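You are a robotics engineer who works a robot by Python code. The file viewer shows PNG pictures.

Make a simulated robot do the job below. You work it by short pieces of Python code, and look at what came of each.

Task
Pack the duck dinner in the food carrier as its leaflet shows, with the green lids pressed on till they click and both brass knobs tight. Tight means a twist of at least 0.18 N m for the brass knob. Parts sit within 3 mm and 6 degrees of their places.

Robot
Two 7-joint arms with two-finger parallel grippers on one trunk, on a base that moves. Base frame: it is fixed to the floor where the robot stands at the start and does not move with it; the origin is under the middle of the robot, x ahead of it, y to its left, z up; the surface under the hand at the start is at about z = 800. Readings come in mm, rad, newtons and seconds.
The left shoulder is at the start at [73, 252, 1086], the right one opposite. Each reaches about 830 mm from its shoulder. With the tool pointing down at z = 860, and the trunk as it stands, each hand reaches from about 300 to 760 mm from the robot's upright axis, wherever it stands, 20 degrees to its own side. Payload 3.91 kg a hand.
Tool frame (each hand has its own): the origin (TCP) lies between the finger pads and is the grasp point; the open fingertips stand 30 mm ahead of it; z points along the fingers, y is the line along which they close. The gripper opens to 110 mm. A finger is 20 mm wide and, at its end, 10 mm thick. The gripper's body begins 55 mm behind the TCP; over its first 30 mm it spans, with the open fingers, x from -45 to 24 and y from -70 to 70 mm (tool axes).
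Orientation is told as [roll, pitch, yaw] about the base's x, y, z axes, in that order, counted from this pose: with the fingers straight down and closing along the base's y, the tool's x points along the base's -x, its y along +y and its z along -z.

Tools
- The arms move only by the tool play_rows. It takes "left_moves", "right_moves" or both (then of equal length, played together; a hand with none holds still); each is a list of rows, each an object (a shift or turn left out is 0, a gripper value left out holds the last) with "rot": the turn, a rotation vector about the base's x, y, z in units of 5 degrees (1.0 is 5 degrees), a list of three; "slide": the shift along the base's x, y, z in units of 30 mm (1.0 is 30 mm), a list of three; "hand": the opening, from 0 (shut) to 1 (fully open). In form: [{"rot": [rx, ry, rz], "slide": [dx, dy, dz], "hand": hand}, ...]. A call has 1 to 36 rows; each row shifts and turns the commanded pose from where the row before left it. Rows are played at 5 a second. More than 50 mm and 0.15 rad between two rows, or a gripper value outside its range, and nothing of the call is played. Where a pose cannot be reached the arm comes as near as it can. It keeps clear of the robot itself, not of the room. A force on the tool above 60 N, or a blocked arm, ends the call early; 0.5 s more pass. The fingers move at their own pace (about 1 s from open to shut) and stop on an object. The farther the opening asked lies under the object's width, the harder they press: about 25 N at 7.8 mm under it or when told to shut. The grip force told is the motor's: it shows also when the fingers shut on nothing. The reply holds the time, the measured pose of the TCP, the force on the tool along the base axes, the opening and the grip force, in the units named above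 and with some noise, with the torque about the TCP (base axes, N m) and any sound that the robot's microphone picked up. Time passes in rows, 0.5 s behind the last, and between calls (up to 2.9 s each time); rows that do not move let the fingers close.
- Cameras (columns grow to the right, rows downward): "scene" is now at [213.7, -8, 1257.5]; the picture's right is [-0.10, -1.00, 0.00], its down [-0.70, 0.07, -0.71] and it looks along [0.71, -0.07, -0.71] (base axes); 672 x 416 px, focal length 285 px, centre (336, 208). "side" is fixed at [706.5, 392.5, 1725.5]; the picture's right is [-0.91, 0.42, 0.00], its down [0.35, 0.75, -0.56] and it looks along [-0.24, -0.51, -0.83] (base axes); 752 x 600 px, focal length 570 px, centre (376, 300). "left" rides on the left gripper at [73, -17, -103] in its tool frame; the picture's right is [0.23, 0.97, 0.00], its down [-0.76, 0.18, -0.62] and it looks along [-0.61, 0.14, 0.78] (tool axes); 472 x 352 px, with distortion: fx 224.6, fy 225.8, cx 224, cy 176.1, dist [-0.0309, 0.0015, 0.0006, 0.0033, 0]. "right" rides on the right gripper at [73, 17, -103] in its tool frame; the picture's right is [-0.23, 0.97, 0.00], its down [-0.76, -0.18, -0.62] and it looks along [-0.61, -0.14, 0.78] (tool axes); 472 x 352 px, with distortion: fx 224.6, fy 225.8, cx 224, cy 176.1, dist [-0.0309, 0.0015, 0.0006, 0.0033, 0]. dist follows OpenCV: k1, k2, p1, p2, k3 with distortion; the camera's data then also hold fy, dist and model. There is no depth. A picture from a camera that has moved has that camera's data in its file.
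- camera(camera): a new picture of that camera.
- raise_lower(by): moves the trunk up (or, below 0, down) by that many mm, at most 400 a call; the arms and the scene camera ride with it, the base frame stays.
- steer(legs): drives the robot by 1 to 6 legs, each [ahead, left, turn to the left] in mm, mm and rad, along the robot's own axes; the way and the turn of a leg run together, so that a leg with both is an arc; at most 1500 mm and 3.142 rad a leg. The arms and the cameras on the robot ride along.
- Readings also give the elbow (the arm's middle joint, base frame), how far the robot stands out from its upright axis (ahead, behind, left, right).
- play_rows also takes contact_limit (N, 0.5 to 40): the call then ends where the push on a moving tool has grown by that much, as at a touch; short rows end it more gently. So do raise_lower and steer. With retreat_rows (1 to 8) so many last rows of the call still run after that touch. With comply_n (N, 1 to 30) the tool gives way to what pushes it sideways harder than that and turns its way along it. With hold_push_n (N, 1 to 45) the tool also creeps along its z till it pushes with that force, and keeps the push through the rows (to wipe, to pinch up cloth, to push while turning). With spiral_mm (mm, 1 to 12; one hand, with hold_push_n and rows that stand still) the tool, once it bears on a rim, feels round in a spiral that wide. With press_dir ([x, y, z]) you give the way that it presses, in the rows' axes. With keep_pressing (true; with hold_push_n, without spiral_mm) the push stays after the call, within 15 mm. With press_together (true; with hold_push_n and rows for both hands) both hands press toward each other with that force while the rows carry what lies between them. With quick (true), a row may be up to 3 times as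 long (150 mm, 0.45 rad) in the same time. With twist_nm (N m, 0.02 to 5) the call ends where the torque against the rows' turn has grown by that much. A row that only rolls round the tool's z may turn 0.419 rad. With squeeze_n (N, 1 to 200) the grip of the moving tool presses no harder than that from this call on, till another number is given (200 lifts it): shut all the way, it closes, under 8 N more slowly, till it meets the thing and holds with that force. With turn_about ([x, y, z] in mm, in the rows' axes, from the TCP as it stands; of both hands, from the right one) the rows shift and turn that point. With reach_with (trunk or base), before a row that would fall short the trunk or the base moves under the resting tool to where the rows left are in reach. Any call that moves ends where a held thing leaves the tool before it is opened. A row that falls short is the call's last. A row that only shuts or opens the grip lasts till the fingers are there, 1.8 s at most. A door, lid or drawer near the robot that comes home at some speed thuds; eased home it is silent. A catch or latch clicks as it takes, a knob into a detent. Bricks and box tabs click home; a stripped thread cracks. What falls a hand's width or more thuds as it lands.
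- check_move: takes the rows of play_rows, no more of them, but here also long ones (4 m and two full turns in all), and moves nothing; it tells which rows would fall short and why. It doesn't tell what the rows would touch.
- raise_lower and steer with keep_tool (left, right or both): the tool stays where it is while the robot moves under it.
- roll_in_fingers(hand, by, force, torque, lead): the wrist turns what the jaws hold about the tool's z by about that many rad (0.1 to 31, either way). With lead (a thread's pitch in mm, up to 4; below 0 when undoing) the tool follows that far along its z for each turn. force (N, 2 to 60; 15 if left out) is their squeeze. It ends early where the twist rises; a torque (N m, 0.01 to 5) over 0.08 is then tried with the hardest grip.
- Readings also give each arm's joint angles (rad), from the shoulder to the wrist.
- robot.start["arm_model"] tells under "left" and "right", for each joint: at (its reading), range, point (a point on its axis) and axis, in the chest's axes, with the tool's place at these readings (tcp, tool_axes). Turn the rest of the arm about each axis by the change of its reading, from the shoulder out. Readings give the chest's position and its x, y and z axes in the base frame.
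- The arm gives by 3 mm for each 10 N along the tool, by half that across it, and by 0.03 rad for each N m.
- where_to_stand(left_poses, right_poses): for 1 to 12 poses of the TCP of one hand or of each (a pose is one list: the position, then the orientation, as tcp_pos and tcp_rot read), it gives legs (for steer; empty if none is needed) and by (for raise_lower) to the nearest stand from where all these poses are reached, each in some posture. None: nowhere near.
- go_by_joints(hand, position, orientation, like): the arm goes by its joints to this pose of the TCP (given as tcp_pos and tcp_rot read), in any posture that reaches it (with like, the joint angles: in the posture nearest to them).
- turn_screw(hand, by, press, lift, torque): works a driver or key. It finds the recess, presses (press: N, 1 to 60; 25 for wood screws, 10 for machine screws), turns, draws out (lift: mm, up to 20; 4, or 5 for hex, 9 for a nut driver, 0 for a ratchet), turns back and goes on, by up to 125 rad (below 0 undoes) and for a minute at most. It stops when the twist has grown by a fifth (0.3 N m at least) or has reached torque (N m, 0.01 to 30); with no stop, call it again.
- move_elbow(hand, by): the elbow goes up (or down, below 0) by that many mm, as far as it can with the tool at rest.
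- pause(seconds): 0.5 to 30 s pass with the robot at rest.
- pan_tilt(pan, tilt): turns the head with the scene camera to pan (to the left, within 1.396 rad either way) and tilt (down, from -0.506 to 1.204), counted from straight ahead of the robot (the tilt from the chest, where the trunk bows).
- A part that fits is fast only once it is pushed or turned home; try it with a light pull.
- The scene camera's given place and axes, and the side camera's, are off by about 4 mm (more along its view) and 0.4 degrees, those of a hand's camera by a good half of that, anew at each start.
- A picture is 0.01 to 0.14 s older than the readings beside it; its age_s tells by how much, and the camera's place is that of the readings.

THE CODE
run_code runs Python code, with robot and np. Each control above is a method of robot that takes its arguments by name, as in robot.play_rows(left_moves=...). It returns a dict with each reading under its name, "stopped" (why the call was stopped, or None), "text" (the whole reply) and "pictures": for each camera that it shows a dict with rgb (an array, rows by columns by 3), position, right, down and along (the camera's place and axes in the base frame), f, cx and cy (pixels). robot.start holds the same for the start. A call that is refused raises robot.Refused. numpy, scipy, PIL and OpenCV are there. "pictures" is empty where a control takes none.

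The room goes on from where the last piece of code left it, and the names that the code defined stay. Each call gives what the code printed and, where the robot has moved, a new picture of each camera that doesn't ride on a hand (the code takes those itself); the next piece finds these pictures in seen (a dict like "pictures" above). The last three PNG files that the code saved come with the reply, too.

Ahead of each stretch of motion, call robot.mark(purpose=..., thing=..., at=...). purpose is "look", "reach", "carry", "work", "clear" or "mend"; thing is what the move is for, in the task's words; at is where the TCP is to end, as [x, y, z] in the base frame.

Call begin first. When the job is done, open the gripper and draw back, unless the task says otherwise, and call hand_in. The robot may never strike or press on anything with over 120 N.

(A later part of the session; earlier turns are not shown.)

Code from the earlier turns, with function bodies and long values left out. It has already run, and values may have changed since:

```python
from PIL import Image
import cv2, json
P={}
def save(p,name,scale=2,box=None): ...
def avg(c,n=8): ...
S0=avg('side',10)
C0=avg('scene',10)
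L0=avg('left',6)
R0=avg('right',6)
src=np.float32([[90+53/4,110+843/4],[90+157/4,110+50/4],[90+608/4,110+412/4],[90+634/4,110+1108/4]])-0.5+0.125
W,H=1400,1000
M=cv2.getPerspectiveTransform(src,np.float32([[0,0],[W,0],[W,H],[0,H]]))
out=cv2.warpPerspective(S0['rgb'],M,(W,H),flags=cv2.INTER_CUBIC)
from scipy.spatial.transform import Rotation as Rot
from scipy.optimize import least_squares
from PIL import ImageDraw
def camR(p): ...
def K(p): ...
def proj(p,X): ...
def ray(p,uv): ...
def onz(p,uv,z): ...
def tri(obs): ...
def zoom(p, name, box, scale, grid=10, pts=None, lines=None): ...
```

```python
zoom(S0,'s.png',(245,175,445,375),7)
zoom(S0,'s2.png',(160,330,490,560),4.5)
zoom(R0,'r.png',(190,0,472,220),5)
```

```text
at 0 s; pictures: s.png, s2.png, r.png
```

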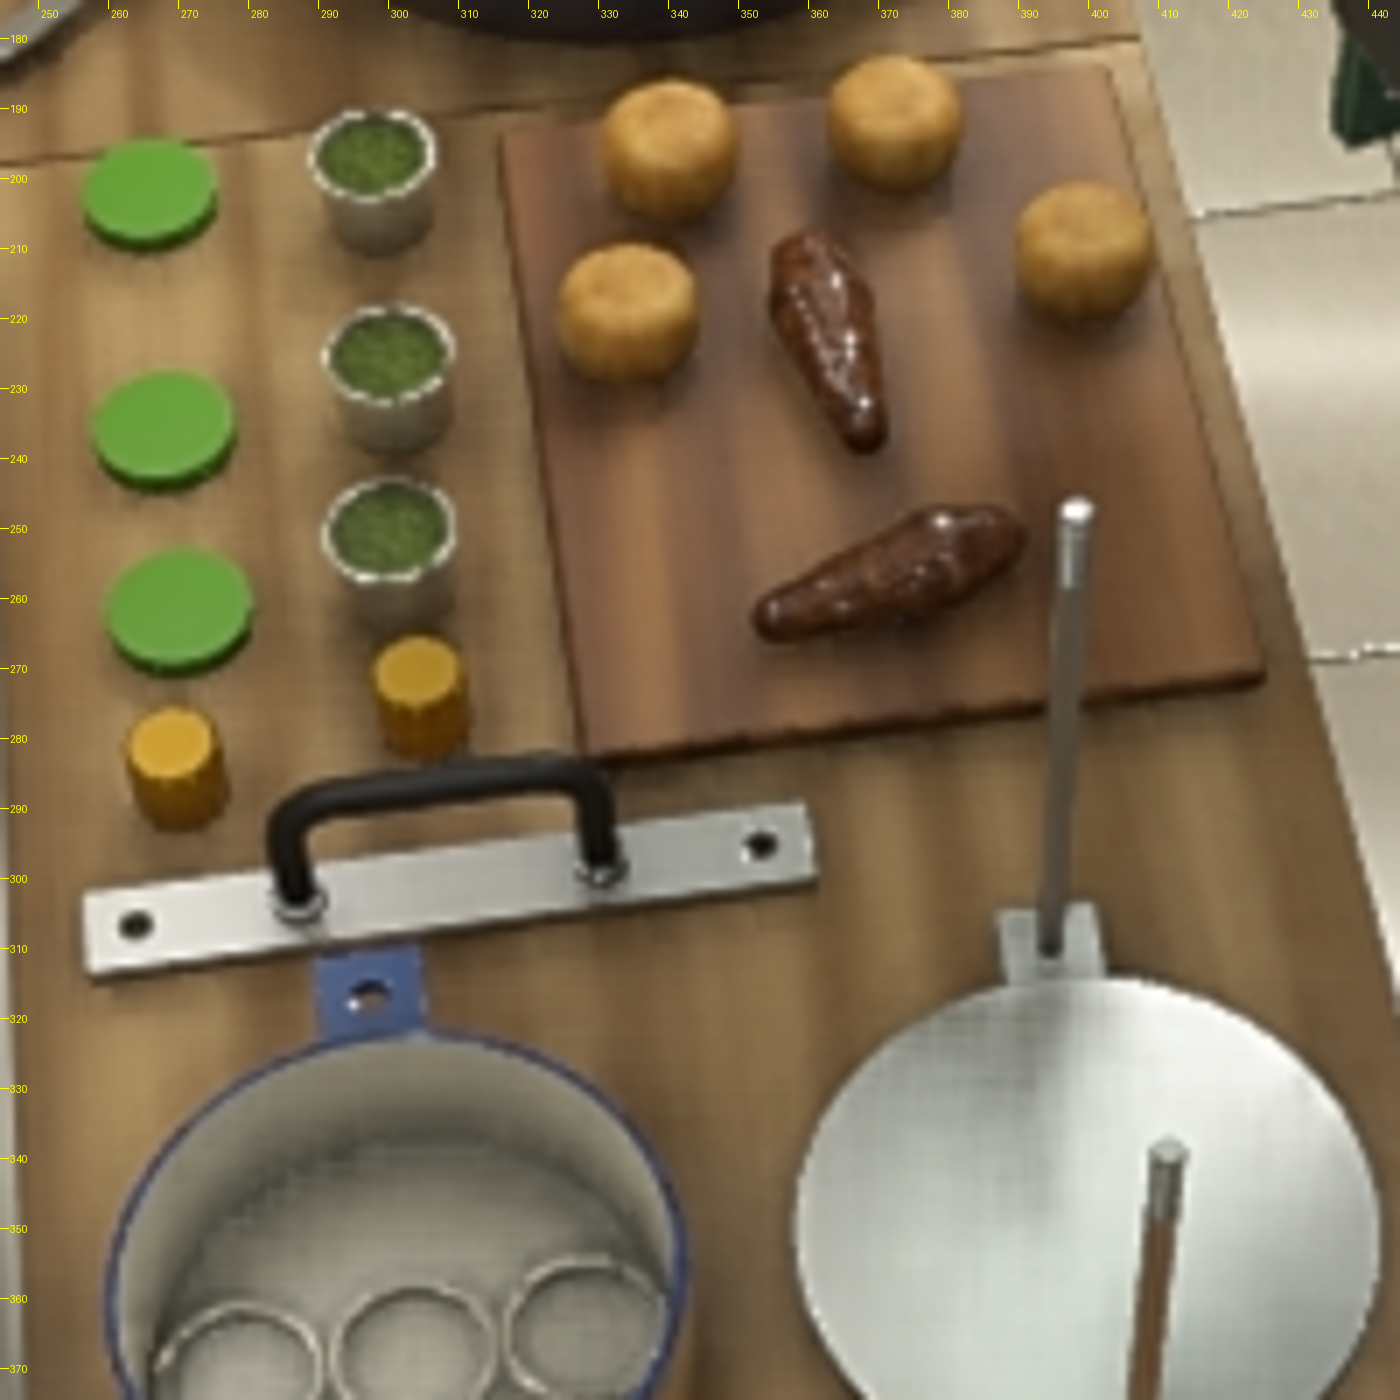

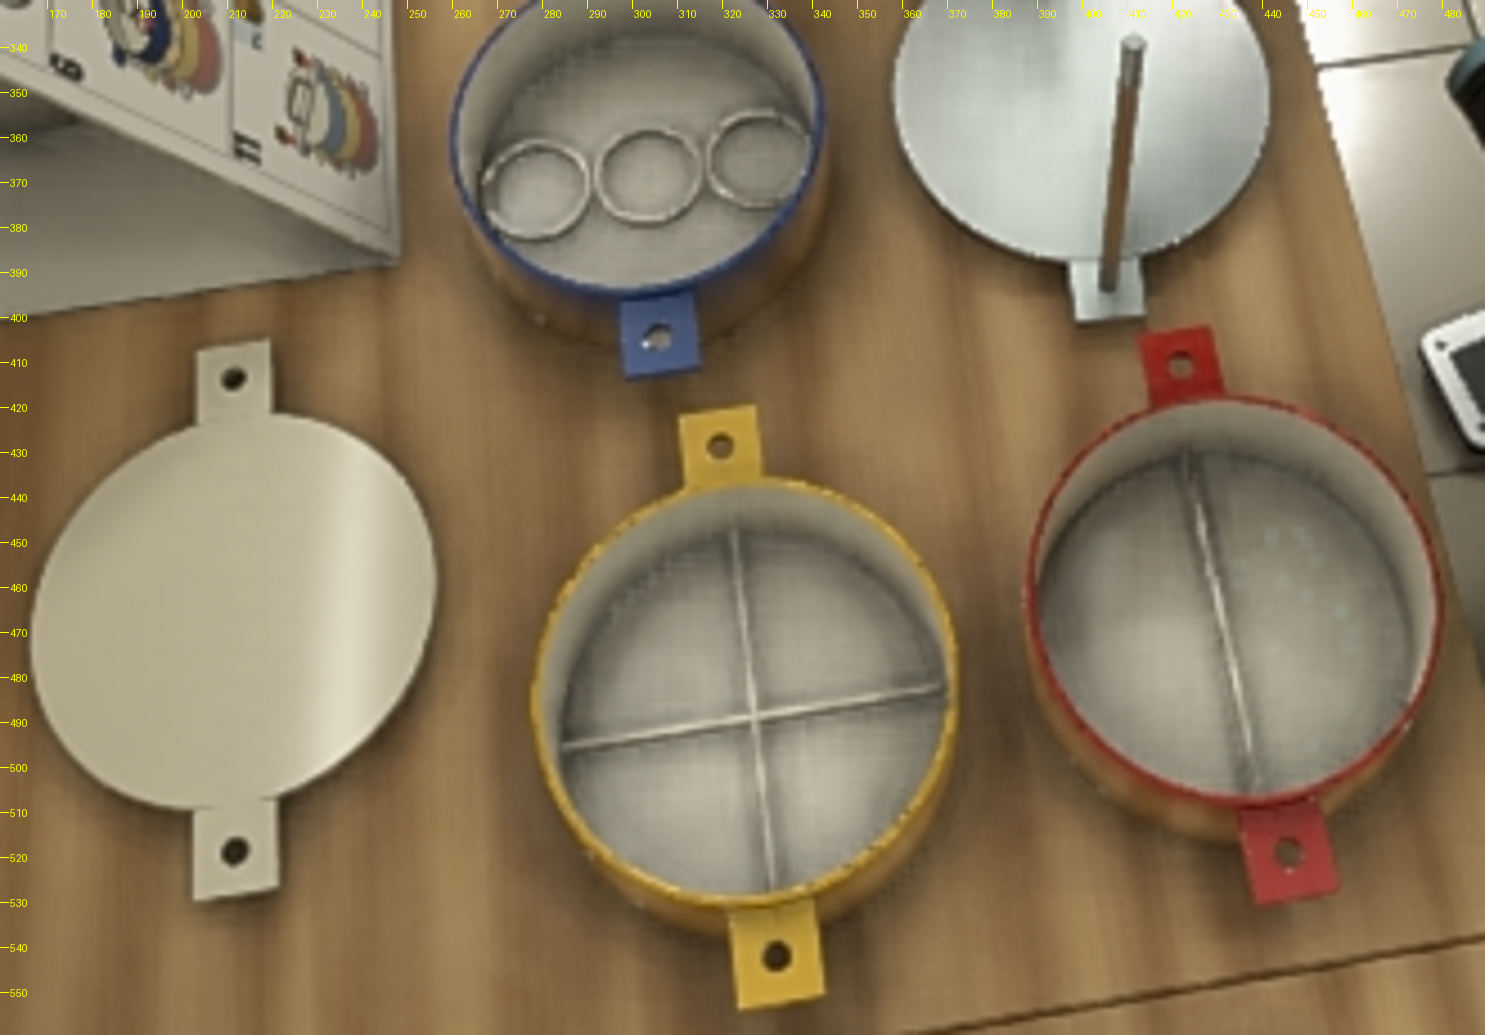

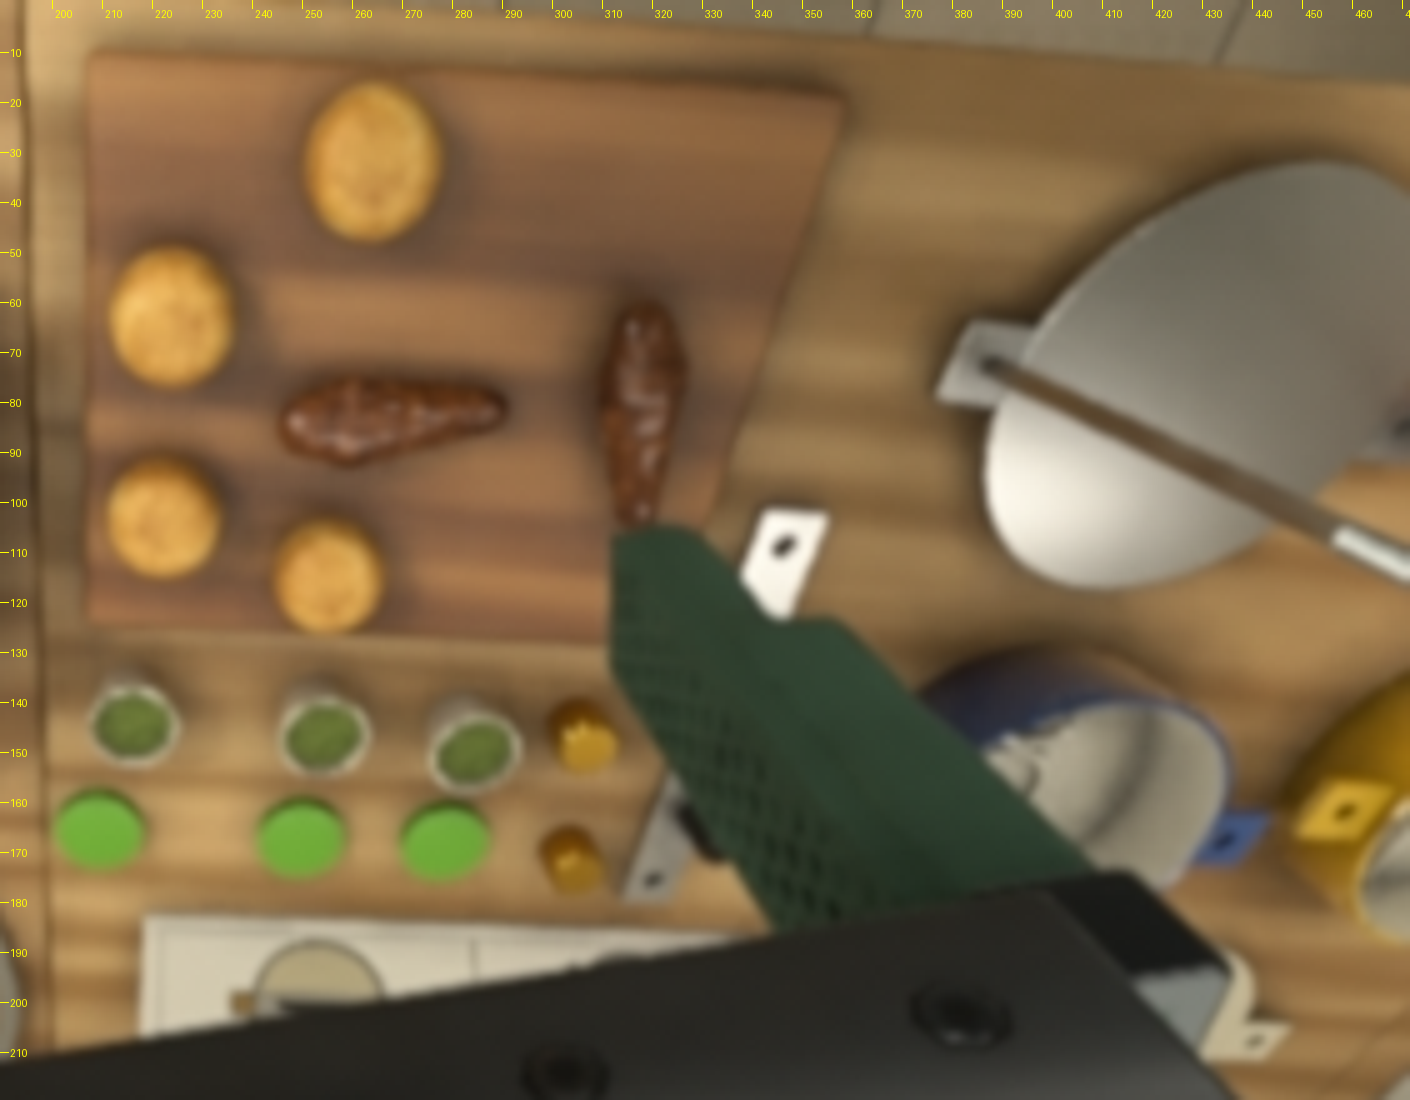

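```python
def px(box,sc): return lambda x,y:(box[0]+x/sc-0.5,box[1]+y/sc-0.5)
c1=px((150,140),5); l1=px((0,0),4); c2=px((410,190),5); s1=px((245,175),7); s2=px((160,330),4.5); r1=px((190,0),5)
for p in (S0,C0,L0,R0):
    if not p.get('shifted'): p['cx']-=0.5; p['cy']-=0.5; p['shifted']=True
OBS0={
'redL':dict(C=c1(122,615),S=s2(1289,852),L=l1(1361,676)),
'redR':dict(C=c1(605,688),S=s2(1180,364),L=l1(1112,543)),
'yelL':dict(C=c1(337,287),S=s2(776,956),L=l1(1171,860)),
'yelR':dict(S=s2(720,446),L=l1(946,766),R=r1(1346,812)),
'bluL':dict(C=c1(848,315),S=s2(657,337),L=l1(866,757),R=r1(1226,839)),
'bluR':dict(C=c1(1269,360),S=s1(369,995),L=l1(586,641)),
'covL':dict(C=c1(635,120),S=s2(235,851)),
'covR':dict(C=c1(962,150),S=s2(233,378),R=r1(1255,1042)),
'hanN':dict(C=c1(1415,666),S=s1(761,845),L=l1(558,390),R=r1(784,546)),
'hanF':dict(C=c1(1387,334),S=s1(135,925),R=r1(654,880)),
'rodL':dict(C=c1(713,343),S=s1(1168,1151),L=l1(1052,720)),
'rodR':dict(C=c1(1411,460),S=s1(1076,510),L=l1(597,477)),
'rodLb':dict(C=c1(775,722),S=s2(1109,286),L=l1(1004,492)),
'rodRb':dict(C=c1(1283,833),S=s1(1050,948),L=l1(704,303),R=r1(989,365)),
'cup1':dict(C=c2(410,226),S=s1(389,529),L=l1(278,459),R=r1(476,752)),
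'cup2':dict(C=c2(600,261),S=s1(389,354),L=l1(134,387),R=r1(324,738)),
'cup3':dict(C=c2(844,292),S=s1(373,155),R=r1(134,726)),
'lid1':dict(C=c2(354,143),S=s1(179,606),R=r1(445,844)),
'lid2':dict(C=c2(528,160),S=s1(164,426),L=l1(156,490),R=r1(301,841)),
'lid3':dict(C=c2(782,189),S=s1(150,190),R=r1(100,832)),
'knobN':dict(C=c2(268,223),S=s1(417,671),R=r1(587,748)),
'knobF':dict(C=c2(211,94),S=s1(172,744),R=r1(576,872)),
'boardNL':dict(C=c2(283,890),S=s1(1264,672),R=r1(843,97)),
'boardFL':dict(C=c2(210,328),S=s1(585,757),L=l1(467,431)),
'boardFR':dict(C=c2(925,417),S=s1(501,135),R=r1(88,624)),
'yelX':dict(C=c1(548,367),S=s2(754,716),L=l1(1051,771)),
}
CAM0=dict(C=C0,S=S0,L=L0,R=R0)
def adj(p,d):
    # d: 3 shift (camera axes, mm), 3 rot (camera axes, rad)
    R=camR(p); q=dict(p); q['position']=p['position']+d[:3]@R
    R2=Rot.from_rotvec(d[3:]).as_matrix().T@R
    q['right'],q['down'],q['along']=R2; return q
names=list(OBS0)
X0=np.array([tri([(CAM0[c],uv) for c,uv in OBS0[n].items()])[0] for n in names])
sig=dict(C=[2.3,2.3,4,.005,.005,.005],S=[2.3,2.3,4,.005,.005,.005],L=[1.4,1.4,2.4,.003,.003,.003],R=[1.4,1.4,2.4,.003,.003,.003])
def res(x):
    r=[];cs={}
    for i,c in enumerate('CSLR'):
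        d=x[6*i:6*i+6]; cs[c]=adj(CAM0[c],d); r+=list(d/np.array(sig[c]))
    X=x[24:].reshape(-1,3)
    for n,p in zip(names,X):
        for c,uv in OBS0[n].items(): r+=list((proj(cs[c],p)[0]-uv)/0.3)
    return np.array(r)
sol=least_squares(res,np.r_[np.zeros(24),X0.ravel()],loss='soft_l1',x_scale='jac')
D={c:sol.x[6*i:6*i+6] for i,c in enumerate('CSLR')}
for c in D: print(c,D[c][:3],np.degrees(D[c][3:]))
PT=dict(zip(names,sol.x[24:].reshape(-1,3)))
CA={c:adj(CAM0[c],D[c]) for c in D}
for n in names: print(n,PT[n],[ (c,np.round(proj(CA[c],PT[n])[0]-uv,1).tolist()) for c,uv in OBS0[n].items()])
for a,b in [('redL','redR'),('yelL','yelR'),('bluL','bluR'),('covL','covR'),('hanF','hanN'),('rodL','rodR'),('rodLb','rodRb')]:
    d=PT[a]-PT[b]; print(a,np.linalg.norm(d),(PT[a]+PT[b])/2,np.degrees(np.arctan2(-d[0],d[1])))
```

```text
C [-2.69  2.69  0.81] [ 0.17 -0.24  0.61]
S [-0.43 -0.12  2.46] [ 0.1   0.14 -0.18]
L [-0.19  0.04  0.68] [-0.06  0.17 -0.11]
R [-0.3   0.71 -2.62] [-0.01 -0.2   0.05]
redL [521.94 247.6  845.09] [('C', [0.0, 0.1]), ('S', [0.1, 0.0]), ('L', [-0.1, 0.3])]
redR [475.81  79.96 844.26] [('C', [0.1, -0.2]), ('S', [0.0, 0.1]), ('L', [0.1, -0.2])]
yelL [687.35 206.79 844.18] [('C', [-0.1, -0.2]), ('S', [0.0, 0.0]), ('L', [-0.1, -0.4])]
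yelR [640.96  38.76 844.07] [('S', [-0.3, -0.0]), ('L', [0.0, -0.2]), ('R', [0.2, -0.1])]
bluL [646.   -10.16 843.31] [('C', [-0.2, -0.2]), ('S', [0.1, 0.0]), ('L', [-0.1, -0.1]), ('R', [-0.1, 0.1])]
bluR [ 598.73 -177.61  844.31] [('C', [0.0, 0.1]), ('S', [0.1, 0.1]), ('L', [-0.1, 0.2])]
covL [841.57  91.72 810.42] [('C', [0.0, -0.0]), ('S', [0.0, 0.0])]
covR [794.93 -72.92 817.06] [('C', [-1.4, -1.8]), ('S', [0.1, -0.0]), ('R', [-54.9, -0.1])]
hanN [ 477.24 -204.35  805.75] [('C', [0.0, 0.1]), ('S', [-0.1, -0.1]), ('L', [0.1, 0.0]), ('R', [0.1, 0.0])]
hanF [ 644.97 -251.05  805.66] [('C', [0.2, 0.1]), ('S', [-0.0, 0.1]), ('R', [0.1, 0.1])]
rodL [477.89  26.81 996.2 ] [('C', [-0.0, 0.1]), ('S', [-0.1, -0.1]), ('L', [0.1, 0.1])]
rodR [ 419.38 -137.65  996.98] [('C', [-0.2, -0.1]), ('S', [-0.1, -0.1]), ('L', [-0.0, -0.1])]
rodLb [477.21  27.13 809.79] [('C', [-0.0, 0.1]), ('S', [-0.2, -0.1]), ('L', [0.2, -0.0])]
rodRb [ 419.24 -137.83  808.72] [('C', [-0.4, -0.1]), ('S', [0.1, -0.0]), ('L', [-0.2, -0.0]), ('R', [-0.1, -0.1])]
cup1 [ 535.31 -337.54  826.01] [('C', [0.0, 0.1]), ('S', [0.3, -0.0]), ('L', [0.1, 0.1]), ('R', [-0.2, 0.4])]
cup2 [ 512.04 -401.27  825.51] [('C', [0.2, -0.2]), ('S', [0.1, 0.0]), ('L', [0.2, 0.1]), ('R', [-0.1, -0.1])]
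cup3 [ 487.65 -480.46  825.96] [('C', [-0.2, 0.1]), ('S', [0.1, -0.1]), ('R', [-0.1, 0.2])]
lid1 [ 597.69 -352.18  805.83] [('C', [0.0, -0.1]), ('S', [0.1, 0.1]), ('R', [-0.1, -0.1])]
lid2 [ 579.87 -420.07  805.92] [('C', [-0.1, -0.1]), ('S', [-0.1, -0.1]), ('L', [0.0, -0.2]), ('R', [0.1, -0.0])]
lid3 [ 552.36 -514.46  806.06] [('C', [-0.0, 0.1]), ('S', [-0.0, -0.1]), ('R', [0.0, 0.1])]
knobN [ 546.29 -288.14  821.84] [('C', [0.8, -0.1]), ('S', [0.0, 0.5]), ('R', [0.1, -0.0])]
knobF [ 617.42 -293.41  821.57] [('C', [0.5, 0.2]), ('S', [-0.0, 0.2]), ('R', [0.2, 0.2])]
boardNL [ 321.34 -199.    805.52] [('C', [0.3, -0.0]), ('S', [-0.0, 0.4]), ('R', [0.1, 0.0])]
boardFL [ 510.35 -252.64  805.93] [('C', [-0.3, 0.3]), ('S', [0.1, -0.0]), ('L', [-1.2, 0.3])]
boardFR [ 443.97 -489.44  808.83] [('C', [-0.1, 0.0]), ('S', [-0.2, -0.3]), ('R', [0.1, -0.2])]
yelX [663.69 122.   806.93] [('C', [0.2, 0.5]), ('S', [-0.1, -0.1]), ('L', [0.9, 0.6])]
redL 173.86987790921577 [498.87 163.78 844.67] -15.386596597397194
yelL 174.32200945245188 [664.16 122.78 844.12] -15.434683962733576
bluL 173.9964258006881 [622.36 -93.89 843.81] -15.761388311495429
covL 171.24872157013797 [818.25   9.4  813.74] -15.818217225116438
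hanF 174.1063147129762 [ 561.1  -227.7   805.71] -105.558665202123
rodL 174.56489235483906 [448.64 -55.42 996.59] -19.585192874350454
rodLb 174.84401289651217 [448.23 -55.35 809.25] -19.3629247580354
at 0 s; pictures: none, as the robot has not moved
```

```python
OBS0['covL']['R']=OBS0['covR'].pop('R')
X0=np.array([tri([(CAM0[c],uv) for c,uv in OBS0[n].items()])[0] for n in names])
sol=least_squares(res,np.r_[np.zeros(24),X0.ravel()],loss='soft_l1',x_scale='jac')
D={c:sol.x[6*i:6*i+6] for i,c in enumerate('CSLR')}
for c in D: print(c,D[c][:3],np.degrees(D[c][3:]))
PT=dict(zip(names,sol.x[24:].reshape(-1,3)))
CA={c:adj(CAM0[c],D[c]) for c in D}
for n in ['covL','covR','redL','redR','rodL','rodR']: print(n,PT[n])
from scipy.ndimage import map_coordinates, gaussian_filter
def circ(c,r,z=None,n=90,a0=0,a1=2*np.pi):
    a=np.linspace(a0,a1,n); z=c[2] if z is None else z
    return np.c_[c[0]+r*np.cos(a),c[1]+r*np.sin(a),np.full(n,z)]
def fitcirc(obs,x0):
    # obs: list of (cam, [uv...]); x0=(x,y,z,r)
    def f(x):
        out=[]
        for p,uvs in obs:
            P=onz(p,np.array(uvs,float),x[2]); out+=list(np.hypot(P[:,0]-x[0],P[:,1]-x[1])-x[3])
        return out
    s=least_squares(f,x0); return s.x,np.std(s.fun)
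redrim=[(CA['C'],[c1(*q) for q in [(126,705),(170,597),(270,515),(415,477),(520,505),(568,600),(560,665),(500,752),(400,818),(290,842),(180,815)]]),
        (CA['S'],[s2(*q) for q in [(1028,595),(1060,490),(1140,415),(1235,397),(1350,435),(1420,520),(1441,605),(1405,725),(1330,785),(1255,802),(1130,765),(1050,680)]])]
print('red rim',fitcirc(redrim,[499,164,855,72]))
blurim=[(CA['C'],[c1(*q) for q in [(884,330),(920,262),(1050,215),(1180,255),(1229,345),(1180,425),(1060,458),(940,425)]]),
        (CA['S'],[s1(*q) for q in [(111,1295),(180,1135),(415,1034),(600,1105),(680,1260)]]+[s2(*q) for q in [(625,293),(510,250),(770,235)]])]
print('blue rim',fitcirc(blurim,[622,-94,855,72]))
plate=[(CA['C'],[c1(*q) for q in [(795,770),(860,645),(1020,590),(1180,650),(1249,800),(1190,950),(1030,1008),(860,935)]]),
        (CA['S'],[s2(*q) for q in [(893,100),(960,215),(1060,257),(1200,222),(1270,110)]]+[s1(*q) for q in [(870,1060),(1120,979),(1300,1075)]]),
        (CA['L'],[l1(*q) for q in [(707,390),(760,265),(862,233),(975,280),(1018,385),(960,512),(865,543),(750,495)]])]
print('plate',fitcirc(plate,[448,-55,808,72]))
cov=[(CA['C'],[c1(*q) for q in [(656,150),(830,60),(900,80),(936,130),(900,188),(825,219),(690,200)]]),
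        (CA['S'],[s2(*q) for q in [(31,650),(80,515),(170,432),(300,415),(400,465),(435,575),(395,705),(310,780),(160,803),(70,755)]])]
print('cover',fitcirc(cov,[818,9,812,72]))
def ov(cam,name,box,sc,curves):
    return zoom(cam,name,box,sc,lines=[proj(cam,c) for c in curves])
rc=(PT['redL']+PT['redR'])/2; bc=(PT['bluL']+PT['bluR'])/2; yc=(PT['yelL']+PT['yelR'])/2
cur=[circ(c,r,z) for c in (rc,bc,yc) for r,z in ((72,801),)]
ov(CA['C'],'c.png',(150,140,450,360),5,cur)
```

```text
C [-3.01  2.29  1.2 ] [ 0.12 -0.18  0.59]
S [-0.39 -0.36  3.17] [ 0.11  0.15 -0.14]
L [0.03 0.14 0.8 ] [-0.05  0.13 -0.11]
R [-0.51  0.65 -2.4 ] [-0.02 -0.12  0.03]
covL [841.22  90.94 810.4 ]
covR [795.25 -76.95 810.45]
redL [521.81 247.04 845.18]
redR [475.63  79.63 844.62]
rodL [477.66  26.64 996.53]
rodR [ 419.16 -137.45  997.54]
red rim (array([498.51, 163.44, 850.64,  70.94]), np.float64(0.6653223228658133))
blue rim (array([621.69, -94.23, 849.91,  70.25]), np.float64(0.8502970169277111))
plate (array([448.18, -55.95, 810.49,  76.4 ]), np.float64(0.9034453259968295))
cover (array([817.29,   7.38, 811.09,  71.79]), np.float64(0.9763709495641608))
at 0 s; pictures: c.png
```

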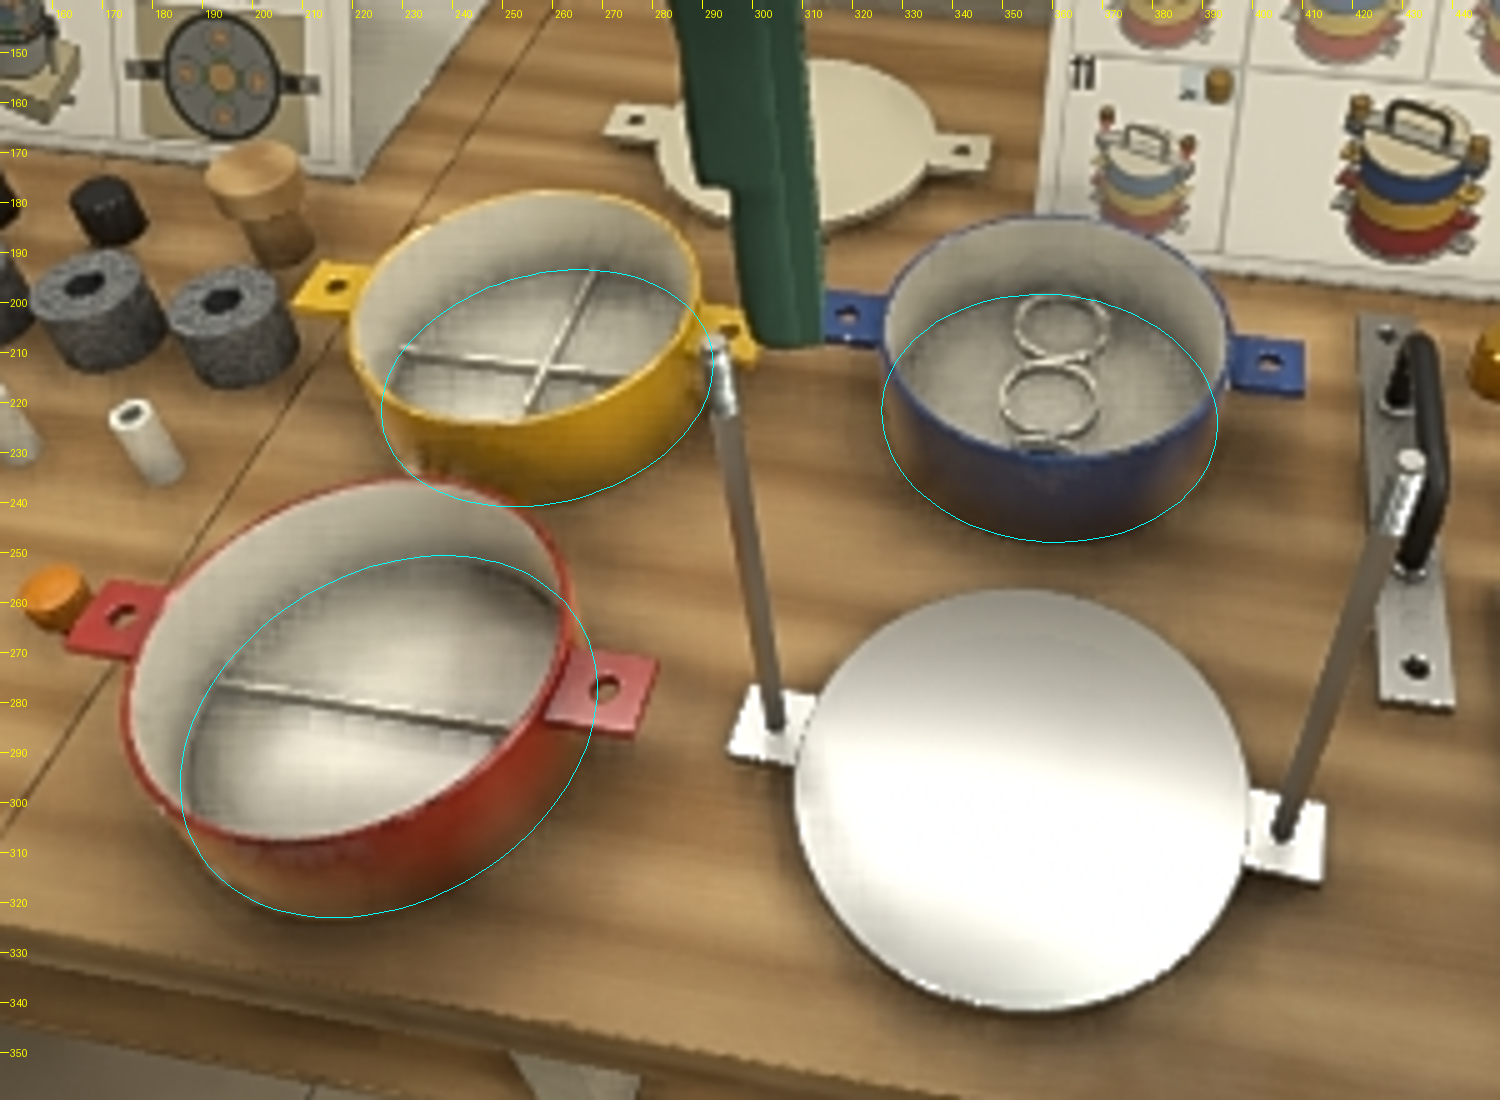

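```python
R_DOWN=np.diag([-1.,1,-1])
def toolR(rpy): return Rot.from_euler('xyz',rpy).as_matrix()@R_DOWN
def rpy_of(R): return Rot.from_matrix(R@R_DOWN.T).as_euler('xyz')
st=robot.start
def box_lines(x0,x1,y0,y1,z0,z1):
    c=np.array([[x,y,z] for x in (x0,x1) for y in (y0,y1) for z in (z0,z1)],float)
    return [np.linspace(c[i],c[j],8) for i,j in [(0,1),(2,3),(4,5),(6,7),(0,2),(1,3),(4,6),(5,7),(0,4),(1,5),(2,6),(3,7)]]
def hand_lines(pos,R,w):
    L=box_lines(-10,10,w/2,w/2+10,-55,30)+box_lines(-10,10,-w/2-10,-w/2,-55,30)+box_lines(-45,24,-70,70,-85,-55)
    return [np.array(pos)+l@R.T for l in L]
hl=hand_lines(st['left_tcp_pos'],toolR(st['left_tcp_rot']),109.9)
hr=hand_lines(st['right_tcp_pos'],toolR(st['right_tcp_rot']),110)
ov(CA['C'],'c.png',(250,0,600,230),4,hl)
im1=ov(CA['S'],None,(330,0,450,110),7,hr); im2=zoom(CA['S'],None,(330,0,450,110),7)
im=Image.new('RGB',(im1.width*2,im1.height)); im.paste(im1,(0,0)); im.paste(im2,(im1.width,0)); im.save('s.png')
zoom(C0,'c2.png',(438,80,494,120),24)
```

```text
at 0 s; pictures: c.png, s.png, c2.png
```

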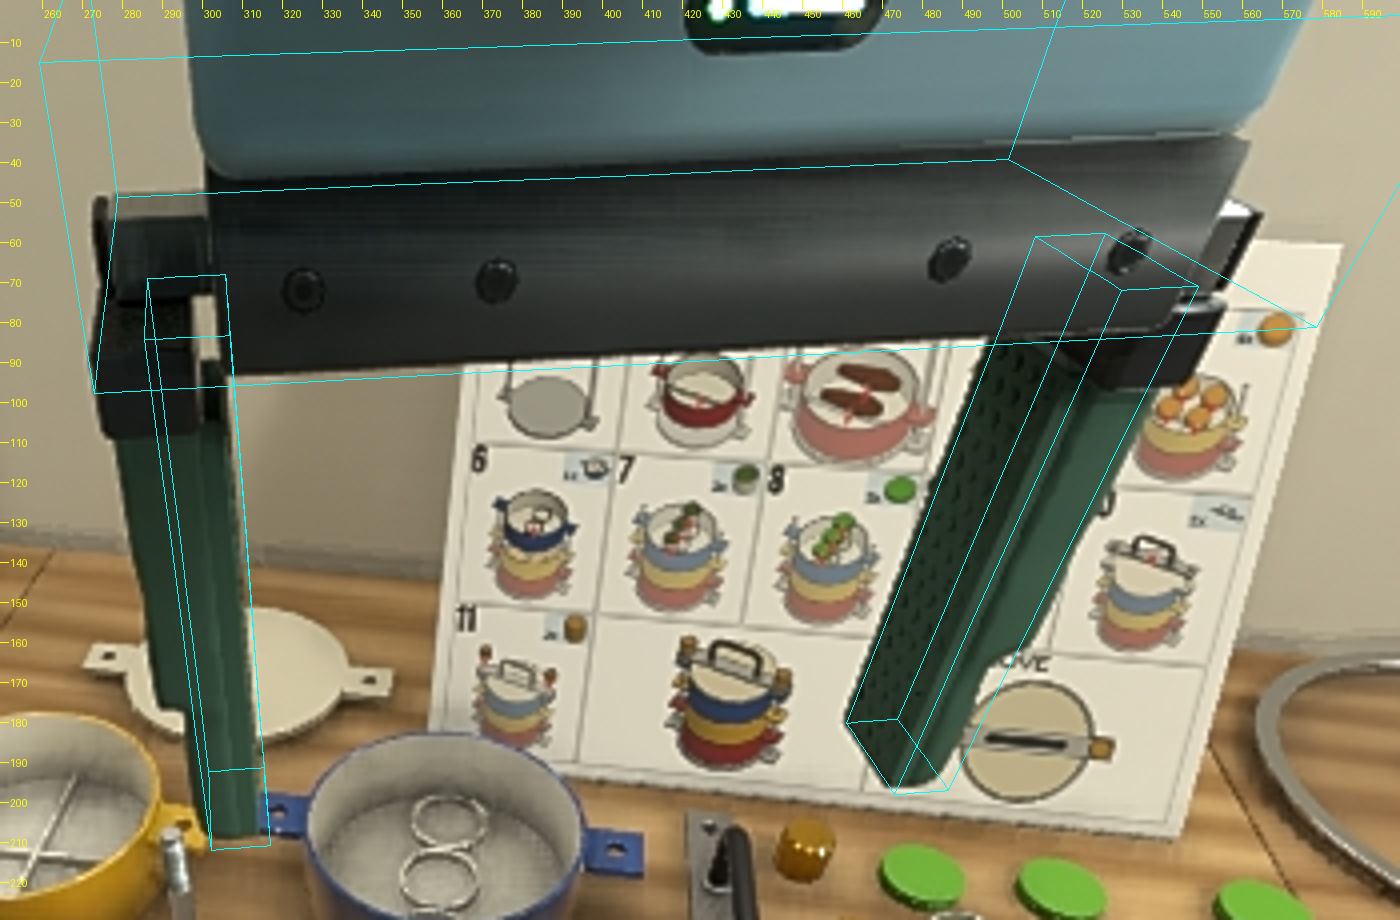

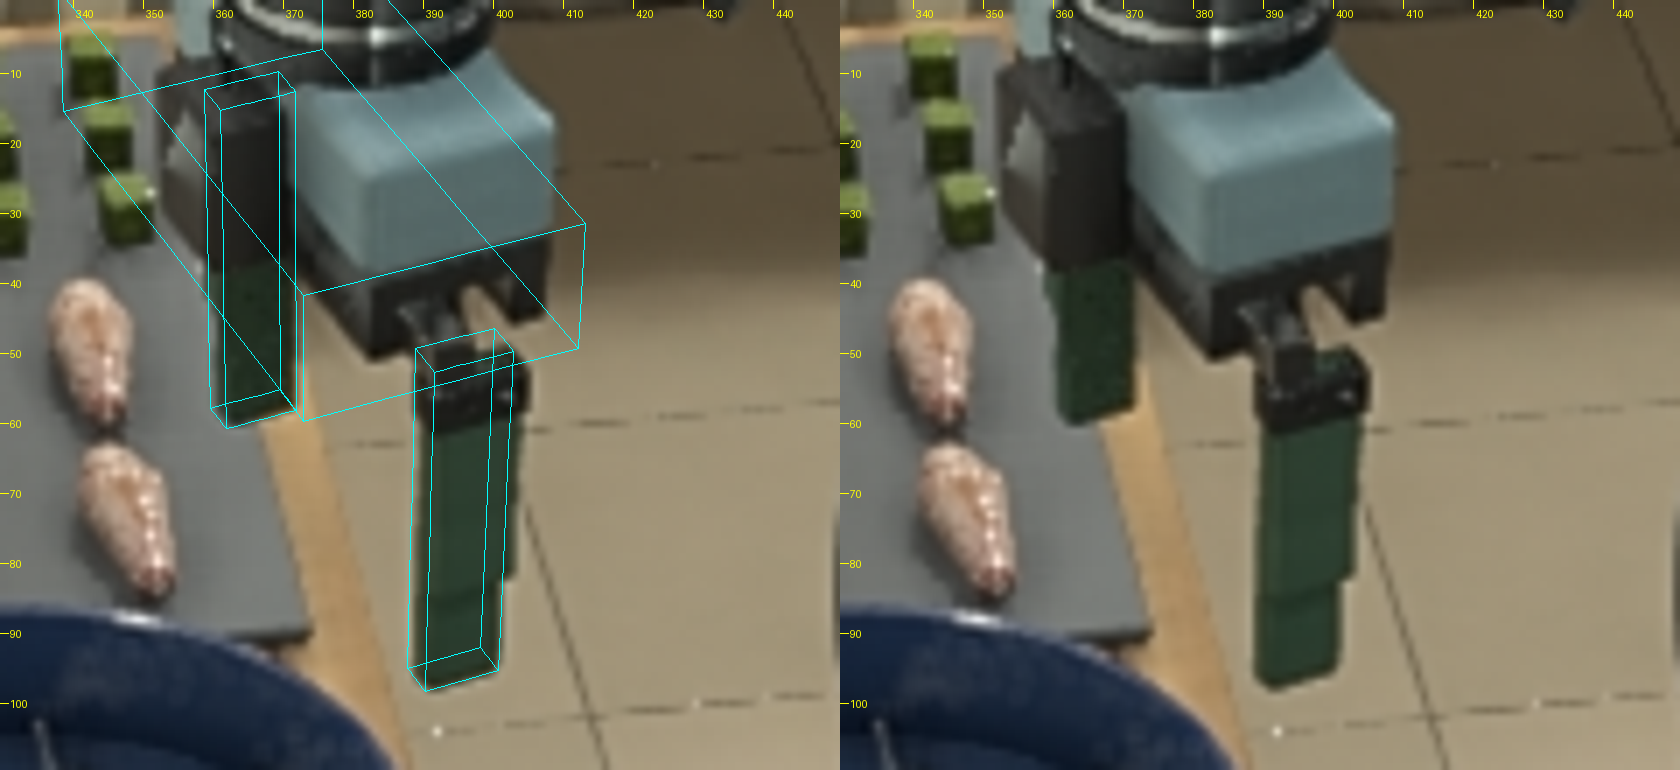

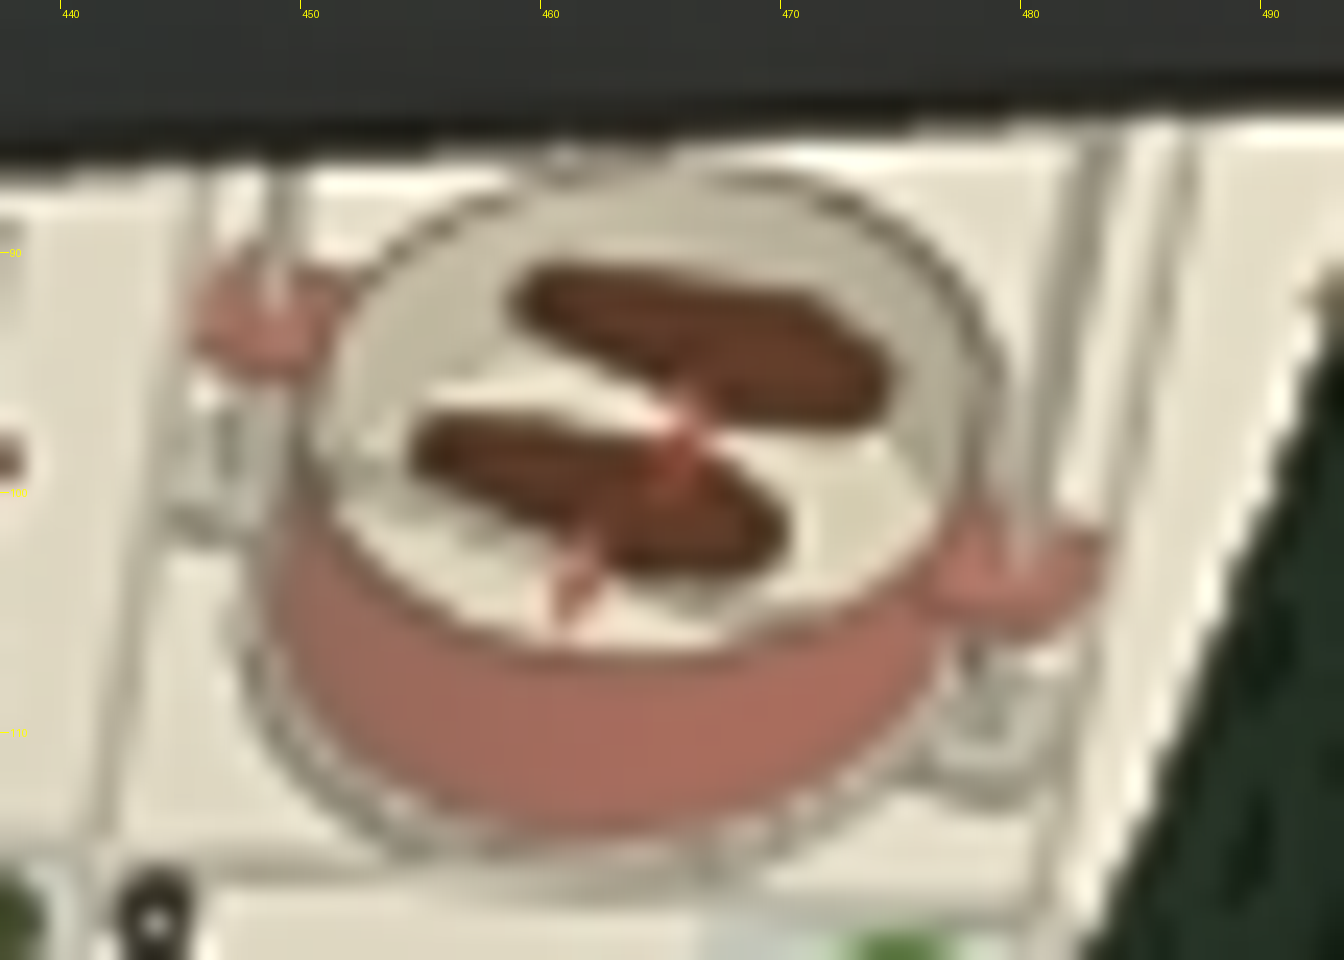

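```python
from scipy.interpolate import CubicSpline, PchipInterpolator
from scipy.spatial.transform import Slerp
ST=dict(robot.start)
def yawR(deg): return toolR([0,0,np.radians(deg)])
def meas(h,r=None):
    r=r or ST; return np.array(r[h+'_tcp_pos'],float),toolR(r[h+'_tcp_rot'])
CMD={h:meas(h) for h in ('left','right')}
def path(start,wps,vmax=36,wmax=0.135,blend=25,ease=True,nmin=2):
    """start=(p,R); wps: list of (p,R,hand|None). Polyline with rounded corners, eased; returns list of (p,R,hand)."""
    P=[np.array(start[0],float)]+[np.array(w[0],float) for w in wps]
    Rs=[start[1]]+[w[1] for w in wps]
    seg=[max(np.linalg.norm(P[i+1]-P[i])/vmax,Rot.from_matrix(Rs[i+1]@Rs[i].T).magnitude()/wmax,1e-3) for i in range(len(wps))]
    T=np.r_[0,np.cumsum(seg)]; sl=Slerp(T,Rot.from_matrix(np.array(Rs)))
    def pos(t):
        for i in range(1,len(P)-1):
            l0=np.linalg.norm(P[i]-P[i-1]); l1_=np.linalg.norm(P[i+1]-P[i])
            if l0<1e-6 or l1_<1e-6: continue
            a=min(blend/l0,0.45)*seg[i-1]; b=min(blend/l1_,0.45)*seg[i]
            if T[i]-a<=t<=T[i]+b:
                A=P[i]+(P[i-1]-P[i])*a/seg[i-1]; B=P[i]+(P[i+1]-P[i])*b/seg[i]; s=(t-T[i]+a)/(a+b)
                return (1-s)**2*A+2*s*(1-s)*P[i]+s*s*B
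        return np.array([np.interp(t,T,[p[k] for p in P]) for k in range(3)])
    n=max(nmin,int(np.ceil(T[-1]+(2.0 if ease else 0))))
    w=np.ones(n)
    if ease and n>=4: w[0]=w[-1]=0.3; w[1]=w[-2]=0.7
    ts=np.minimum(np.cumsum(w)/w.sum()*T[-1],T[-1])
    out=[]
    for t in ts:
        i=min(np.searchsorted(T,t-1e-9)-1,len(wps)-1); i=max(i,0)
        hs=[x[2] for x in wps[:i+1] if len(x)>2 and x[2] is not None]
        out.append((pos(t),sl([t]).as_matrix()[0],hs[-1] if hs else None))
    return out
def rows_of(start,poses):
    p,R=start; rows=[]
    for q,Q,hd in poses:
        r=dict(slide=((q-p)/30).tolist(),rot=(np.degrees(Rot.from_matrix(Q@R.T).as_rotvec())/5).tolist())
        if hd is not None: r['hand']=float(np.clip(hd/110,0,1))
        rows.append(r); p,R=q,Q
    return rows
def chk(h,wps,start=None):
    s=start or CMD[h]
    rows=rows_of(s,[(np.array(w[0],float),w[1],None) for w in wps])
    r=robot.check_move(**{h+'_moves':rows}); return r['text']
def nvec(deg): a=np.radians(deg); return np.array([np.cos(a),np.sin(a),0.])
def tvec(deg): a=np.radians(deg); return np.array([-np.sin(a),np.cos(a),0.])
def xyz(p,z): return np.array([p[0],p[1],z],float)
BC=(PT['rodL']+PT['rodR'])/2; BY=-19.5
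for side in (1,-1):
  for dy in (90,-90):
    g=rc+side*70.8*nvec(-15.4); d=BC+side*70.8*nvec(BY)
    w=[(xyz(CMD['left'][0]*0.5+g*0.5,1100),yawR(dy*0.5),None),(xyz(g,950),yawR(-15.4+dy)),(xyz(g,850),yawR(-15.4+dy)),(xyz(g,1060),yawR(-15.4+dy)),(xyz(d,1060),yawR(BY+dy)),(xyz(d,858),yawR(BY+dy))]
    print(side,dy,chk('left',w))
```

```text
1 90 every row is in reach
1 -90 left hand would fall short: row 2, 3, 4, 5, 6 (row 2: joint 6, 7 at its end (1 is at the shoulder); short by 135.0 mm and 0.681 rad; another posture of the arm reaches the last pose; with reach_with the robot looks for a place from which the rows are in reach)
-1 90 every row is in reach
-1 -90 left hand would fall short: row 2, 3, 4, 5, 6 (row 2: joint 6, 7 at its end (1 is at the shoulder); short by 85.0 mm and 0.471 rad; another posture of the arm reaches the last pose; with reach_with the robot looks for a place from which the rows are in reach)
at 0 s; pictures: scene, side
```

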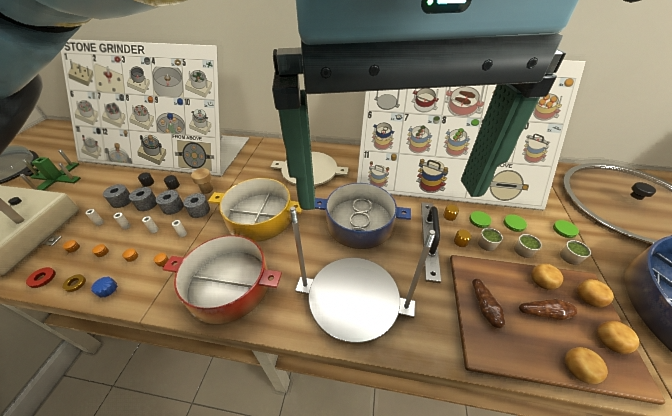

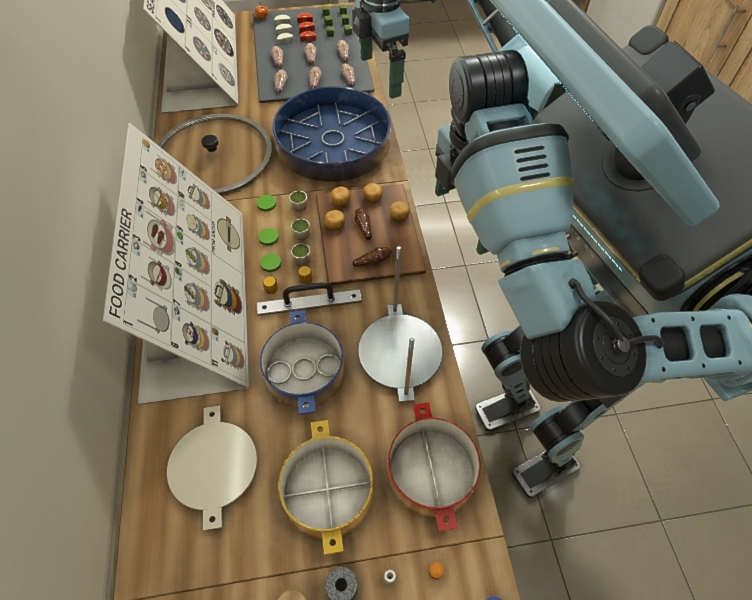

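```python
LOG=[]
def upd(r):
    for k,v in r.items():
        if k not in('pictures',): ST[k]=v
def show(r,hs=('left','right')):
    print('t',r.get('time_s'),'stopped:',r.get('stopped'))
    for h in hs:
        print(' ',h,r[h+'_tcp_pos'],np.round(np.degrees(r[h+'_tcp_rot']),2),'F',r[h+'_contact_force'],'M',r[h+'_moment'],'w',r[h+'_width'],'g',r[h+'_grip_force'],'elb',r[h+'_elbow'])
    known=set(robot.start.keys())
    for l in r['text'].split('\n'):
        if l.split(':')[0] not in known: print('  >',l)
def play(left=None,right=None,quiet=False,**kw):
    """left/right: lists of absolute poses (p,R,hand)"""
    seq={h:list(v) for h,v in (('left',left),('right',right)) if v}
    n=max(len(v) for v in seq.values())
    for h in seq:
        while len(seq[h])<n: seq[h].append((seq[h][-1][0],seq[h][-1][1],None))
    assert n<=36,n
    r=robot.play_rows(**{h+'_moves':rows_of(CMD[h],v) for h,v in seq.items()},**kw)
    upd(r); LOG.append(r['text'])
    for h,v in seq.items():
        CMD[h]=(np.array(v[-1][0],float),v[-1][1])
        if r['stopped'] or kw.get('hold_push_n') or kw.get('comply_n'): CMD[h]=meas(h,r)
    if not quiet: show(r,tuple(seq))
    return r
def go(h,wps,vmax=36,blend=25,wmax=0.135,tail=0,**kw):
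    ps=path(CMD[h],wps,vmax=vmax,blend=blend,wmax=wmax)
    ps+= [(ps[-1][0],ps[-1][1],None)]*tail
    return play(**{h:ps},**kw)
CK=dict(scene='C',side='S',left='L',right='R')
def snap(c,n=4):
    ims=[];pos=[];ax=[]
    for i in range(n):
        r=robot.camera(camera=c); p=r['pictures'][c]; ims.append(p['rgb'].astype(np.float32)); pos.append(p['position']); ax.append([p['right'],p['down'],p['along']])
    q=dict(p); q['rgb']=np.clip(np.mean(ims,0)+0.5,0,255).astype(np.uint8); q['position']=np.mean(pos,0); q['right'],q['down'],q['along']=np.mean(ax,0)
    q['cx']-=0.5;q['cy']-=0.5;q['key']=CK[c]
    a=adj(q,D[CK[c]]); a['raw']=q; return a
g=rc+69.5*nvec(-15.4); Rg=yawR(74.6)
robot.mark(purpose='reach',thing='red tier',at=xyz(g,848).tolist())
r=go('left',[(xyz(g,1050)+[-12,-12,0],yawR(62),20),(xyz(g,960),Rg,20),(xyz(g,900),Rg,20)],blend=60,tail=1)
print(r['text'])
C1=snap('scene',8); L1=snap('left'); S1=snap('side')
zoom(L1,'l.png',(0,0,472,352),3,grid=20,lines=[proj(L1,circ(rc,r_,850)) for r_ in (69.5,72)]+[proj(L1,circ(PT[k],5)) for k in ('redL','redR')]+[proj(L1,circ(yc,72,850))])
zoom(C1,'c.png',(350,35,600,215),6)
```

```text
t 3.4 stopped: None
  left [567.1, 145.0, 899.4] [ 0.11 -0.06 74.2 ] F [0.9, -0.8, 0.4] M [0.02, 0.02, 0.01] w 19.6 g 0.0 elb [376.3, 392.4, 1108.3]
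  > left joints allow a turn about the tool's z of: [2.094, -3.84]
time_s: 3.4
left_tcp_pos: [567.1, 145.0, 899.4]
left_tcp_rot: [0.002, -0.001, 1.295]
left_contact_force: [0.9, -0.8, 0.4]
left_moment: [0.02, 0.02, 0.01]
left_width: 19.6
left_grip_force: 0.0
left_joint angles: [2.215, 0.508, -1.707, 1.525, -1.475, 1.491, -0.841]
left_elbow: [376.3, 392.4, 1108.3]
right_tcp_pos: [321.5, -422.6, 1140.3]
right_tcp_rot: [0.0, -0.001, 0.0]
right_contact_force: [0.3, 1.0, -0.2]
right_moment: [0.0, 0.0, 0.03]
right_width: 110.0
right_grip_force: 0.1
right_joint angles: [0.777, 1.929, 0.358, 2.028, 2.183, -1.911, 0.59]
right_elbow: [72.6, -557.3, 1213.3]
left joints allow a turn about the tool's z of: [2.094, -3.84]
trunk travel left (down, up): [-350.0, 164.0]
robot x, y, heading: [2.9, -0.1, -0.006]
stands out: [627.0, 307.0, 459.0, 638.0]
chest position: [56.1, -0.9, 1094.7]
chest axes: [[0.8579, 0.0, -0.5139], [0.0, 1.0, 0.0], [0.5139, 0.0, 0.8579]]
head pan, tilt: [-0.098, 0.784]
at 3 s; pictures: scene, side, l.png, c.png
```

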